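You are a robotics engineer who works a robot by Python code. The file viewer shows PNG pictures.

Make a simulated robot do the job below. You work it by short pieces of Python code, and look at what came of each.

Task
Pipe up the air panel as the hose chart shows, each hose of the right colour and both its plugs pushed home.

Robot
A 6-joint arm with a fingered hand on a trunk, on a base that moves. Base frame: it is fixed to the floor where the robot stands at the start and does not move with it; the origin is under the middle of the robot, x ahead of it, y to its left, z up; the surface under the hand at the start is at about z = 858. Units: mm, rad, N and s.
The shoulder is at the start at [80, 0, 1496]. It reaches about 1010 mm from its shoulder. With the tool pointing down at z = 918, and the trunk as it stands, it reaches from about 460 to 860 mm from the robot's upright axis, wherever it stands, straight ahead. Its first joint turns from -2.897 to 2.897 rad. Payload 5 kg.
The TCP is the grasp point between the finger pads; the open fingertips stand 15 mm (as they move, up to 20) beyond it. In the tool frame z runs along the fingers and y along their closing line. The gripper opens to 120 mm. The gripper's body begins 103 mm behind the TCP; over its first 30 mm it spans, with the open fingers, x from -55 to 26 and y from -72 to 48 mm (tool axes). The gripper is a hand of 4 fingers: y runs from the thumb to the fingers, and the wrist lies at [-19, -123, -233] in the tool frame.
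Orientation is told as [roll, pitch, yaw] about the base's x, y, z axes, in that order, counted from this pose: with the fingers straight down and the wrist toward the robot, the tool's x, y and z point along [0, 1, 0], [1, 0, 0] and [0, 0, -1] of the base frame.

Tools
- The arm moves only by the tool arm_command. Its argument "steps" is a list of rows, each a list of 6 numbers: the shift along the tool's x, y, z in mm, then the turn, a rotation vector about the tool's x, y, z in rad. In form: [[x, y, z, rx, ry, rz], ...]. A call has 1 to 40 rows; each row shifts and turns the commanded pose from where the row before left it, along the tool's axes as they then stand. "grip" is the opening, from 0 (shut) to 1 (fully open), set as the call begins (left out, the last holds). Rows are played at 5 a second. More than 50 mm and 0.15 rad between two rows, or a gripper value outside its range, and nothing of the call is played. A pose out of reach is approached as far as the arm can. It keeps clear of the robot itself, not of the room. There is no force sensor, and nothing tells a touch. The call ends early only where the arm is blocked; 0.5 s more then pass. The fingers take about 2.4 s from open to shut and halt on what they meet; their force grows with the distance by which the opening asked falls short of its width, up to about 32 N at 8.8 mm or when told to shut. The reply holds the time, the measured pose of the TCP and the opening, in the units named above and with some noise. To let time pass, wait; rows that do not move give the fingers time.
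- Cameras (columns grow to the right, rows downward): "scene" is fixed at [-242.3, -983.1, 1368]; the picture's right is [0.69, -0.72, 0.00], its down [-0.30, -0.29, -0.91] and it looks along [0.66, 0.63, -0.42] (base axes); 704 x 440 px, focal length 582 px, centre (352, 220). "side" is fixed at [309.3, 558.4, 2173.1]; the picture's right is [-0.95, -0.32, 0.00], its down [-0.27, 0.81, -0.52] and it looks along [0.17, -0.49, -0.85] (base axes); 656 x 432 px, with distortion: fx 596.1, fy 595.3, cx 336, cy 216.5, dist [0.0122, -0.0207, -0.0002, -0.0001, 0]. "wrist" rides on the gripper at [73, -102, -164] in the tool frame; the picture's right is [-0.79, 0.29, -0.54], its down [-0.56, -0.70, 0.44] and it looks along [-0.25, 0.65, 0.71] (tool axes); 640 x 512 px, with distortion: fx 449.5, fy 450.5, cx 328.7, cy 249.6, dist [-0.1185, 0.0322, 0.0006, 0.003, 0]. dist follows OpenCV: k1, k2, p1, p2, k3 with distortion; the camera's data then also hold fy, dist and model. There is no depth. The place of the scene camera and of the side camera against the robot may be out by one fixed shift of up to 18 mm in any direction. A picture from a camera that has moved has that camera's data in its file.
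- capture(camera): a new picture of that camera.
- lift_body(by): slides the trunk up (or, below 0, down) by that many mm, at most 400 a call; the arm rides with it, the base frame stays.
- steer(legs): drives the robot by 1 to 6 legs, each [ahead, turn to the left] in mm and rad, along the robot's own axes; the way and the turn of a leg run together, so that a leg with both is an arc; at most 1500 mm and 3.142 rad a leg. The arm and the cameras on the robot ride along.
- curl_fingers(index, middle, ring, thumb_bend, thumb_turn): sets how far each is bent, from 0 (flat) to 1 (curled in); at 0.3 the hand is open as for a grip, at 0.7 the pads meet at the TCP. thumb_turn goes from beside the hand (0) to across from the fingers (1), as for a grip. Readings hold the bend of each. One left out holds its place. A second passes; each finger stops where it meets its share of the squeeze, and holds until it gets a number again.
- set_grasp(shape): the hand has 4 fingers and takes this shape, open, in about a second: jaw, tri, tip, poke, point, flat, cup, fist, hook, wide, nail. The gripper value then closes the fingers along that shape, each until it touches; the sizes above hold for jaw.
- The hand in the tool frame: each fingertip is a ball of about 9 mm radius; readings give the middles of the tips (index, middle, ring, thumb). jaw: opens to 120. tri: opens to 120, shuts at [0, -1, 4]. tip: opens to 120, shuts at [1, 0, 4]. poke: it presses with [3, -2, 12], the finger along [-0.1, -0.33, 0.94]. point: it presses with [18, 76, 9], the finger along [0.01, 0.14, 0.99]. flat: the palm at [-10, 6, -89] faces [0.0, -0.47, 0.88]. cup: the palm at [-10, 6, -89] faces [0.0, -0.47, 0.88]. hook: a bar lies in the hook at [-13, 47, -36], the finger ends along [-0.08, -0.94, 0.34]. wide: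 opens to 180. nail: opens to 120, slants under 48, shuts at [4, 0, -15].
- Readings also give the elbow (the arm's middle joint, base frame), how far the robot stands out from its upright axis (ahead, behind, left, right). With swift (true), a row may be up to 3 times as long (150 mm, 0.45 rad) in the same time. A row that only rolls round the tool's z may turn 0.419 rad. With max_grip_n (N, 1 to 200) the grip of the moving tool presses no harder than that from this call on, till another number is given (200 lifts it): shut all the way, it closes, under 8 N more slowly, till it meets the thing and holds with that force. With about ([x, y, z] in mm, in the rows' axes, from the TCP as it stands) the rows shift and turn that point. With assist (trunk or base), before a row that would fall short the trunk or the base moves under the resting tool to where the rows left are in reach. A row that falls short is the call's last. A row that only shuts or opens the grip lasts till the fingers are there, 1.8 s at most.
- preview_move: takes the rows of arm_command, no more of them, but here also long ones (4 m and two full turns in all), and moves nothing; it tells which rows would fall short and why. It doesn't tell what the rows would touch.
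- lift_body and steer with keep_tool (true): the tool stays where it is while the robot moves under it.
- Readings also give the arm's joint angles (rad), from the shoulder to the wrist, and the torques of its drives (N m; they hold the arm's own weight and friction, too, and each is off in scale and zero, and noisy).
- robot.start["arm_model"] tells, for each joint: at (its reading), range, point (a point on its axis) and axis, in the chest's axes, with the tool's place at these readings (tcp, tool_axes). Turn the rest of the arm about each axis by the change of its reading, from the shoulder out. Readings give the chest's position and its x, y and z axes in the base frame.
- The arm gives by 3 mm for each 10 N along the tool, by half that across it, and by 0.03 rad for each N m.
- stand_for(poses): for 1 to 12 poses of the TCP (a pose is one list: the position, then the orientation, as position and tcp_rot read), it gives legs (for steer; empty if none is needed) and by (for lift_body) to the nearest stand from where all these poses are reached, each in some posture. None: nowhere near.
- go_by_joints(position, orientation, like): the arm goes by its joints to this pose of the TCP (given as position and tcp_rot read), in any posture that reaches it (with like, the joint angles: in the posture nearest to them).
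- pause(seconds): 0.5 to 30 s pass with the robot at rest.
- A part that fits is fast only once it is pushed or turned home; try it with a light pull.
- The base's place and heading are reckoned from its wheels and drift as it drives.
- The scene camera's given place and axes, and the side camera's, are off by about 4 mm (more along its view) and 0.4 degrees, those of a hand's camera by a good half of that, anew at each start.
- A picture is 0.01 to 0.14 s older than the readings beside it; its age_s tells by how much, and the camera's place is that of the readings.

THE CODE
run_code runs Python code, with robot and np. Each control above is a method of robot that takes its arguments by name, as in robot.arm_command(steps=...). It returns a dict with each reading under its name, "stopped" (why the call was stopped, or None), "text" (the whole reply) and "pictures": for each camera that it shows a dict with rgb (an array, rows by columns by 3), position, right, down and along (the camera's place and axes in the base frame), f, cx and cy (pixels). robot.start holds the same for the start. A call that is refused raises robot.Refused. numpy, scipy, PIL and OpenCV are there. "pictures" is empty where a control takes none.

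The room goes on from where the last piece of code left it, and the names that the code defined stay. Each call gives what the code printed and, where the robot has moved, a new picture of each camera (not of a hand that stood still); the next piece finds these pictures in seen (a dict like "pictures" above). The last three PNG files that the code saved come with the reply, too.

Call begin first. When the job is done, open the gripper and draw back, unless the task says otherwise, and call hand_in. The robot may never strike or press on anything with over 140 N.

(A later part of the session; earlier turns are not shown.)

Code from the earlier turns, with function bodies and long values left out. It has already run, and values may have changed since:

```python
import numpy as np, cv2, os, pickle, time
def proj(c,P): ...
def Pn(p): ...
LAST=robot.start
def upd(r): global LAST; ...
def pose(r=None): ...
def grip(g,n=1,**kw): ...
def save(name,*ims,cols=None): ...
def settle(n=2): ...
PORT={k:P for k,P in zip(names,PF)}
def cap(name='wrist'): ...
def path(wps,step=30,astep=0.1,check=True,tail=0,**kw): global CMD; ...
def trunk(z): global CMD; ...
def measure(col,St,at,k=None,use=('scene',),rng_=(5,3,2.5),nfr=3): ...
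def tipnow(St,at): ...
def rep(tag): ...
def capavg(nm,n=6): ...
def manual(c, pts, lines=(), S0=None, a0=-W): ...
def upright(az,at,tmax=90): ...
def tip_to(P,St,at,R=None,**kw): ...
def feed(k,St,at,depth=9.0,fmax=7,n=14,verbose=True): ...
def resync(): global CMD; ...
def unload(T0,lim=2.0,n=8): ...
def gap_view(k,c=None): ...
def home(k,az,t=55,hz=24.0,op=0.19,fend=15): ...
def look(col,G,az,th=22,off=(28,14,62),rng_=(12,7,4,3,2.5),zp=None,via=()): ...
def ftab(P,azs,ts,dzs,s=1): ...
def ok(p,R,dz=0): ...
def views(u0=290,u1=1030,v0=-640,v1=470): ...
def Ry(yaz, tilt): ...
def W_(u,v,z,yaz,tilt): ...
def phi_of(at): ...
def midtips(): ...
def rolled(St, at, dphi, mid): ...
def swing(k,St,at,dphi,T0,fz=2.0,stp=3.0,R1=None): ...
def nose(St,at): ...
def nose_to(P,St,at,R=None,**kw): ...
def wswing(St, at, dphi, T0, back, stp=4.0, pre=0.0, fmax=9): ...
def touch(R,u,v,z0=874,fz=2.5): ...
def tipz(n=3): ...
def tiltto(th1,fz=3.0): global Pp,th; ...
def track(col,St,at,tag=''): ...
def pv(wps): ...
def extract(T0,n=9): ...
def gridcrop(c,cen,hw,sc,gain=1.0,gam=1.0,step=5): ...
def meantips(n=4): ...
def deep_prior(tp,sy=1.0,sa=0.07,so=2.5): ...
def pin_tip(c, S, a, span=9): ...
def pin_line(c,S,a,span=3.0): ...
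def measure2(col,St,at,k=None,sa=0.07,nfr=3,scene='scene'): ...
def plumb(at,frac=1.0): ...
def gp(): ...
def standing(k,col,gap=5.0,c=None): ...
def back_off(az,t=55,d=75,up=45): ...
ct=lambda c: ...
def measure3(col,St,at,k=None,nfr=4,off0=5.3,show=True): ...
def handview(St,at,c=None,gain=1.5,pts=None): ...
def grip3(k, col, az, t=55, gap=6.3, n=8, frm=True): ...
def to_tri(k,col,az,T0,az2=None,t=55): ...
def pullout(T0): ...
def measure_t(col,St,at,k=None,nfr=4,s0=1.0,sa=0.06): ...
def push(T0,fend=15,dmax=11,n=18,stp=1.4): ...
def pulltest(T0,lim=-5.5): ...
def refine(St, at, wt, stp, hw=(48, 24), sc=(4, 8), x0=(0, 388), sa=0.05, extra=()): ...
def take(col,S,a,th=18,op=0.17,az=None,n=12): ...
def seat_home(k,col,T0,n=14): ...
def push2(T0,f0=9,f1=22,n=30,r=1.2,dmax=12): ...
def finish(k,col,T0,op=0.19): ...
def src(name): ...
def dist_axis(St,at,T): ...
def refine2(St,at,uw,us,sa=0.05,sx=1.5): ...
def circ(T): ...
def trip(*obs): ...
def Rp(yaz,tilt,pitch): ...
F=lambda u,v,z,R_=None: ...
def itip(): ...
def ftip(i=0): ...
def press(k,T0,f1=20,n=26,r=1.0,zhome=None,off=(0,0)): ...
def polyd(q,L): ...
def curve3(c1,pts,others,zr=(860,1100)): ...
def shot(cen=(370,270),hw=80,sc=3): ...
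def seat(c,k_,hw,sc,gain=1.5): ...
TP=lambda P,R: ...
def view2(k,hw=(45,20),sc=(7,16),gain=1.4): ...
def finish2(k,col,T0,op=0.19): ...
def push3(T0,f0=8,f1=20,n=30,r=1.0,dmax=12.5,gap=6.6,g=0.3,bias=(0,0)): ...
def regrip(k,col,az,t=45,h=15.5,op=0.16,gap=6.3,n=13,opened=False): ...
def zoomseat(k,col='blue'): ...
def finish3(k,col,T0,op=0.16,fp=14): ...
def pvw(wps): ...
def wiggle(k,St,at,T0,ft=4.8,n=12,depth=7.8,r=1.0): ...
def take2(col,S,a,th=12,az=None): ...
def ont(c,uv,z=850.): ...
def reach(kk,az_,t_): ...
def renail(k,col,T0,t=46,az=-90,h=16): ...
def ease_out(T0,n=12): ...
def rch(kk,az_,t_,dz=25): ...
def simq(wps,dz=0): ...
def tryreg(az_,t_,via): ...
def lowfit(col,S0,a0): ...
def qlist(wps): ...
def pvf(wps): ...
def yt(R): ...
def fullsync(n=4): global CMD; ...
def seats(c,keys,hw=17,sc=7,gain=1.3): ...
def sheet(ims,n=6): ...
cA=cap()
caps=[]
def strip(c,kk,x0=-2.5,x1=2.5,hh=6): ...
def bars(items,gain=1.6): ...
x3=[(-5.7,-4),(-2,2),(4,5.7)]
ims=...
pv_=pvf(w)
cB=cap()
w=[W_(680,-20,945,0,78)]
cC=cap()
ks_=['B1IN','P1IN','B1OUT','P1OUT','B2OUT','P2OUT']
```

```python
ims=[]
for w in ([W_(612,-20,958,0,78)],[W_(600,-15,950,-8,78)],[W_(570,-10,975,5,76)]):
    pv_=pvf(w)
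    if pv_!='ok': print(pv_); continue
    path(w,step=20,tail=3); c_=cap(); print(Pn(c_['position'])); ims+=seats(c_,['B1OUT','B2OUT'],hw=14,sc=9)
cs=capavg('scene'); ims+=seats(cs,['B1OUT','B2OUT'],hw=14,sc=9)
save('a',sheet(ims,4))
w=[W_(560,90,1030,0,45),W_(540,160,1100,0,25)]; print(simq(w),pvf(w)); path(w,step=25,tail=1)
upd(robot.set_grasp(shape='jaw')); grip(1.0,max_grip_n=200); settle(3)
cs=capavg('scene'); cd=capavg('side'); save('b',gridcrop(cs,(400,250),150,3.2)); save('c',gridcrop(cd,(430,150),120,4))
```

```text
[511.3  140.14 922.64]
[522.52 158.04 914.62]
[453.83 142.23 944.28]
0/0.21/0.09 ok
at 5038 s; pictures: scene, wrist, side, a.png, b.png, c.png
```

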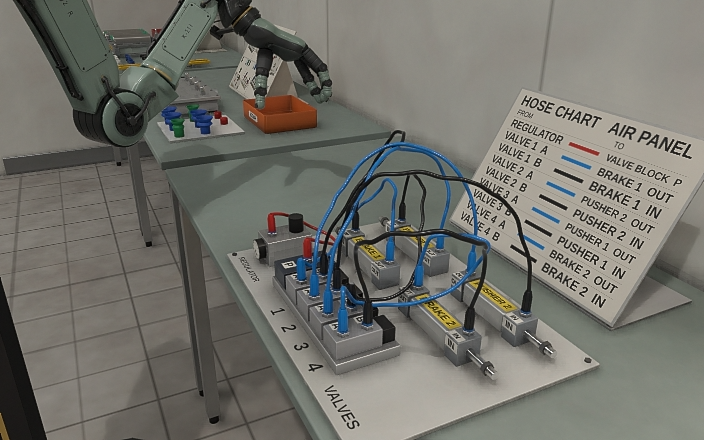

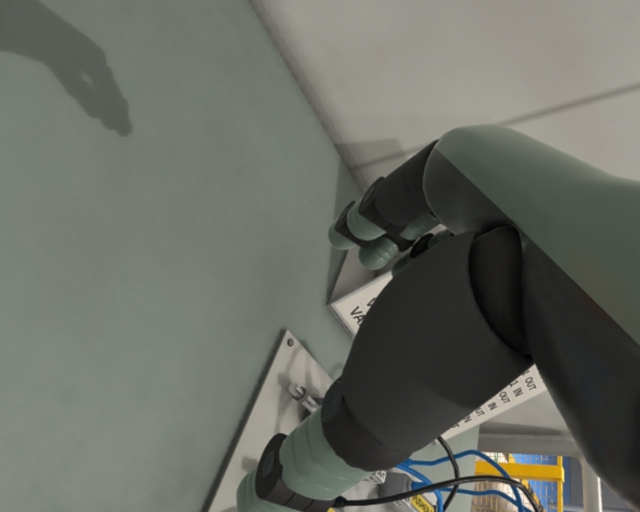

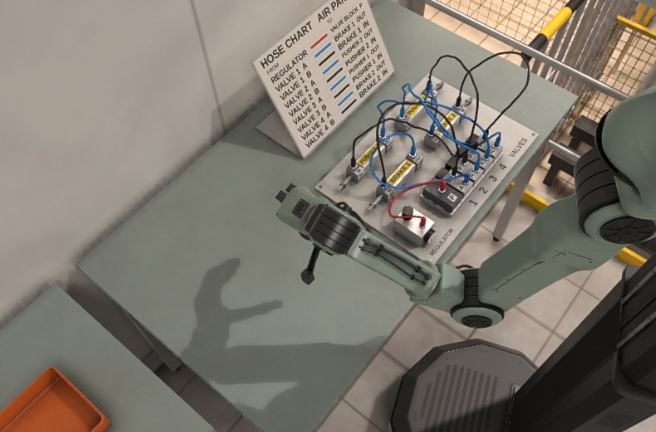

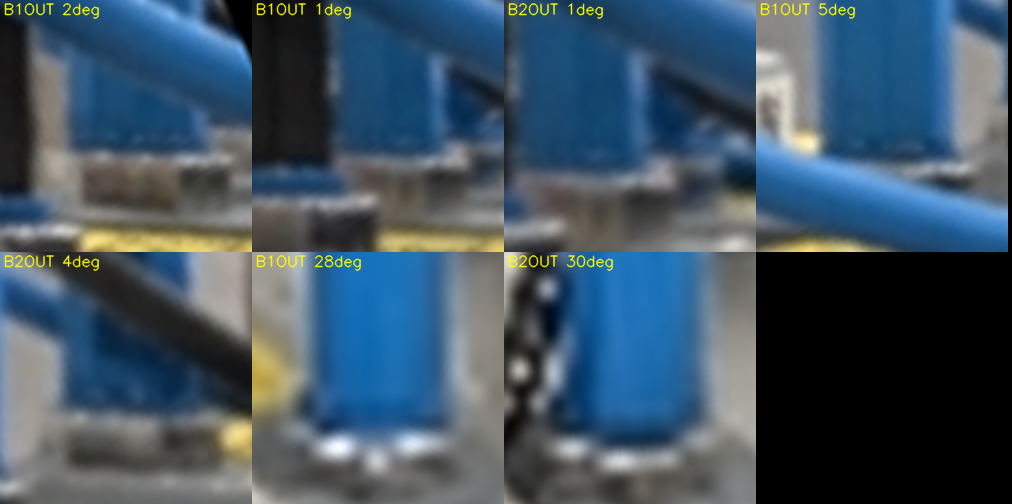

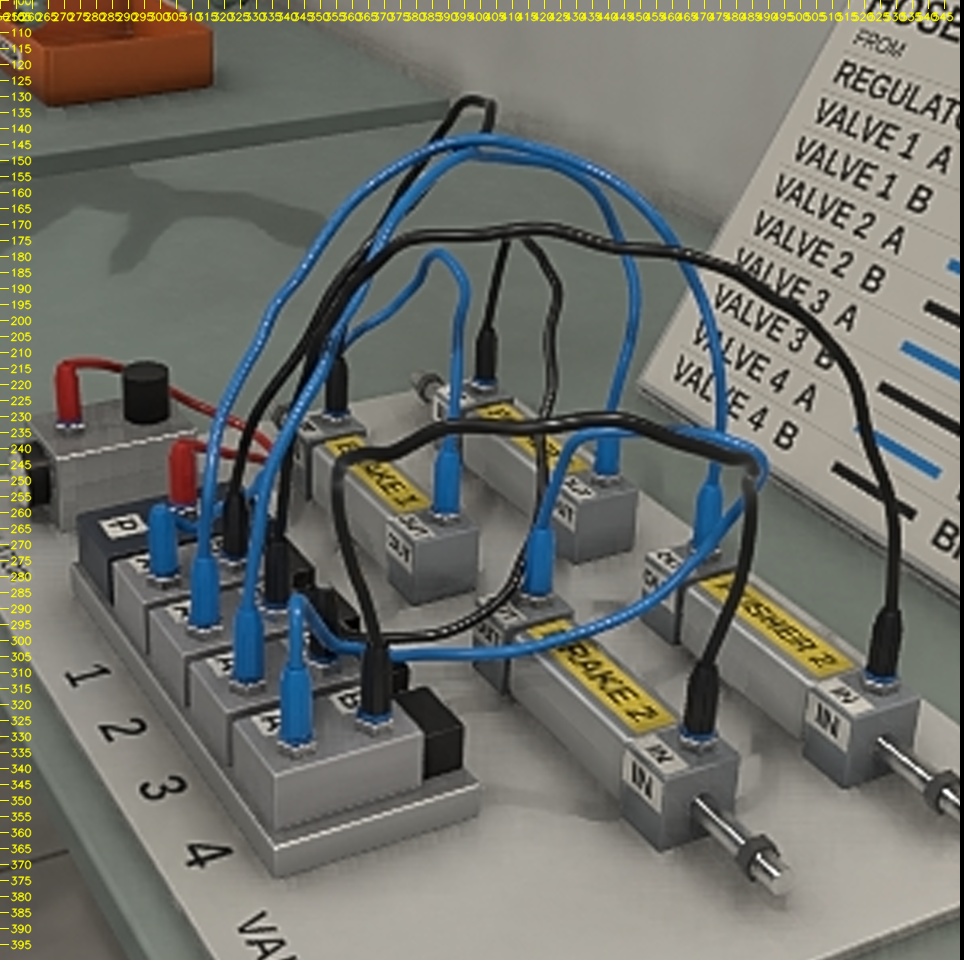

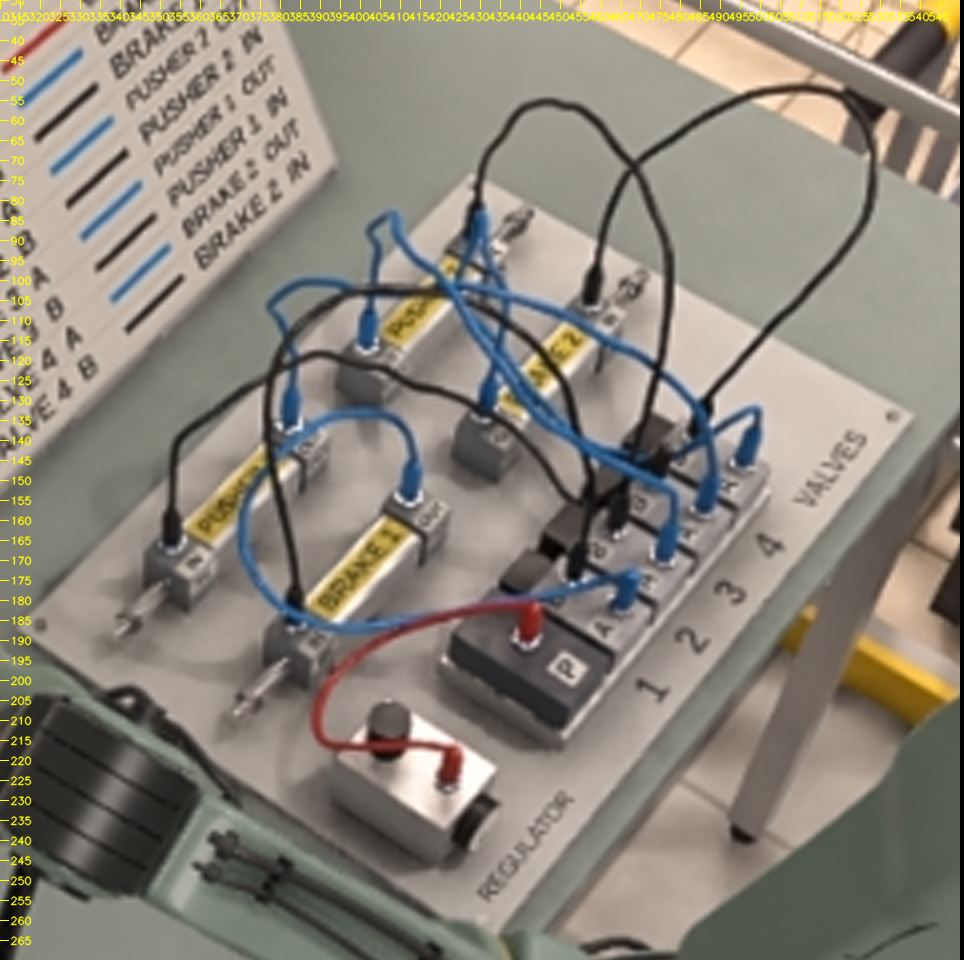

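```python
upd(robot.pause(seconds=15)); cs2=capavg('scene')
d_=np.abs(cs2['rgb'].astype(float)-cs['rgb'].astype(float)).mean(2)
print({kk:round(float(d_[int(uv[1])-18:int(uv[1])+3,int(uv[0])-5:int(uv[0])+6].mean()),1) for kk in PORT for uv in [proj(cs2,PORT[kk])[0]]})
print(LAST['gripper_width'],Pn(pose()[0]))
```

```text
{'REG': 0.5, 'P': 0.4, '1A': 0.5, '1B': 0.5, '2A': 0.6, '2B': 0.4, '3A': 0.6, '3B': 0.4, '4A': 0.6, '4B': 0.5, 'B1IN': 0.5, 'B1OUT': 0.4, 'B2OUT': 0.4, 'B2IN': 0.3, 'P1IN': 0.4, 'P1OUT': 0.4, 'P2OUT': 0.7, 'P2IN': 0.4}
114.2 [ 541.93  150.42 1086.4 ]
at 5053 s; pictures: scene, wrist, side
```

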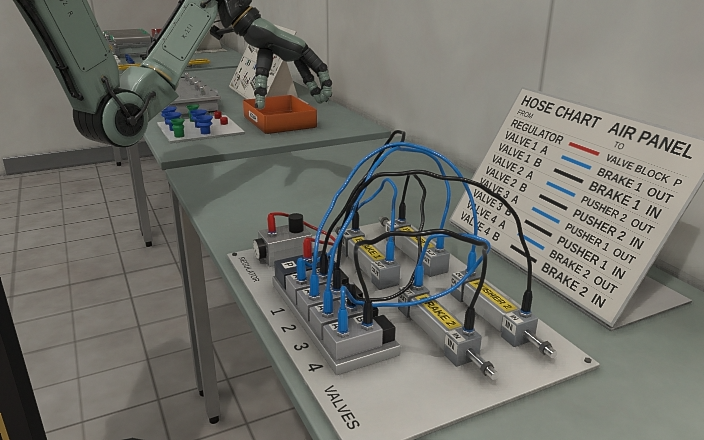

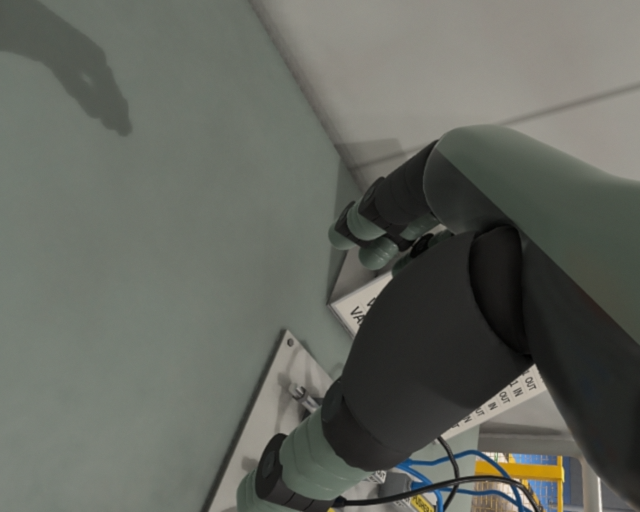

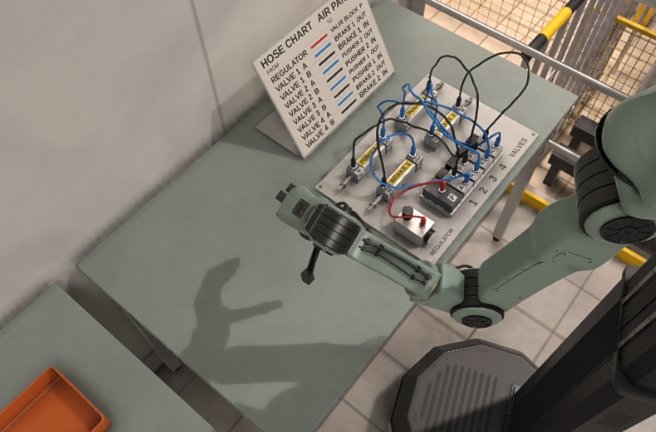

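Request:
hand_in()

```text
Handed in.
```

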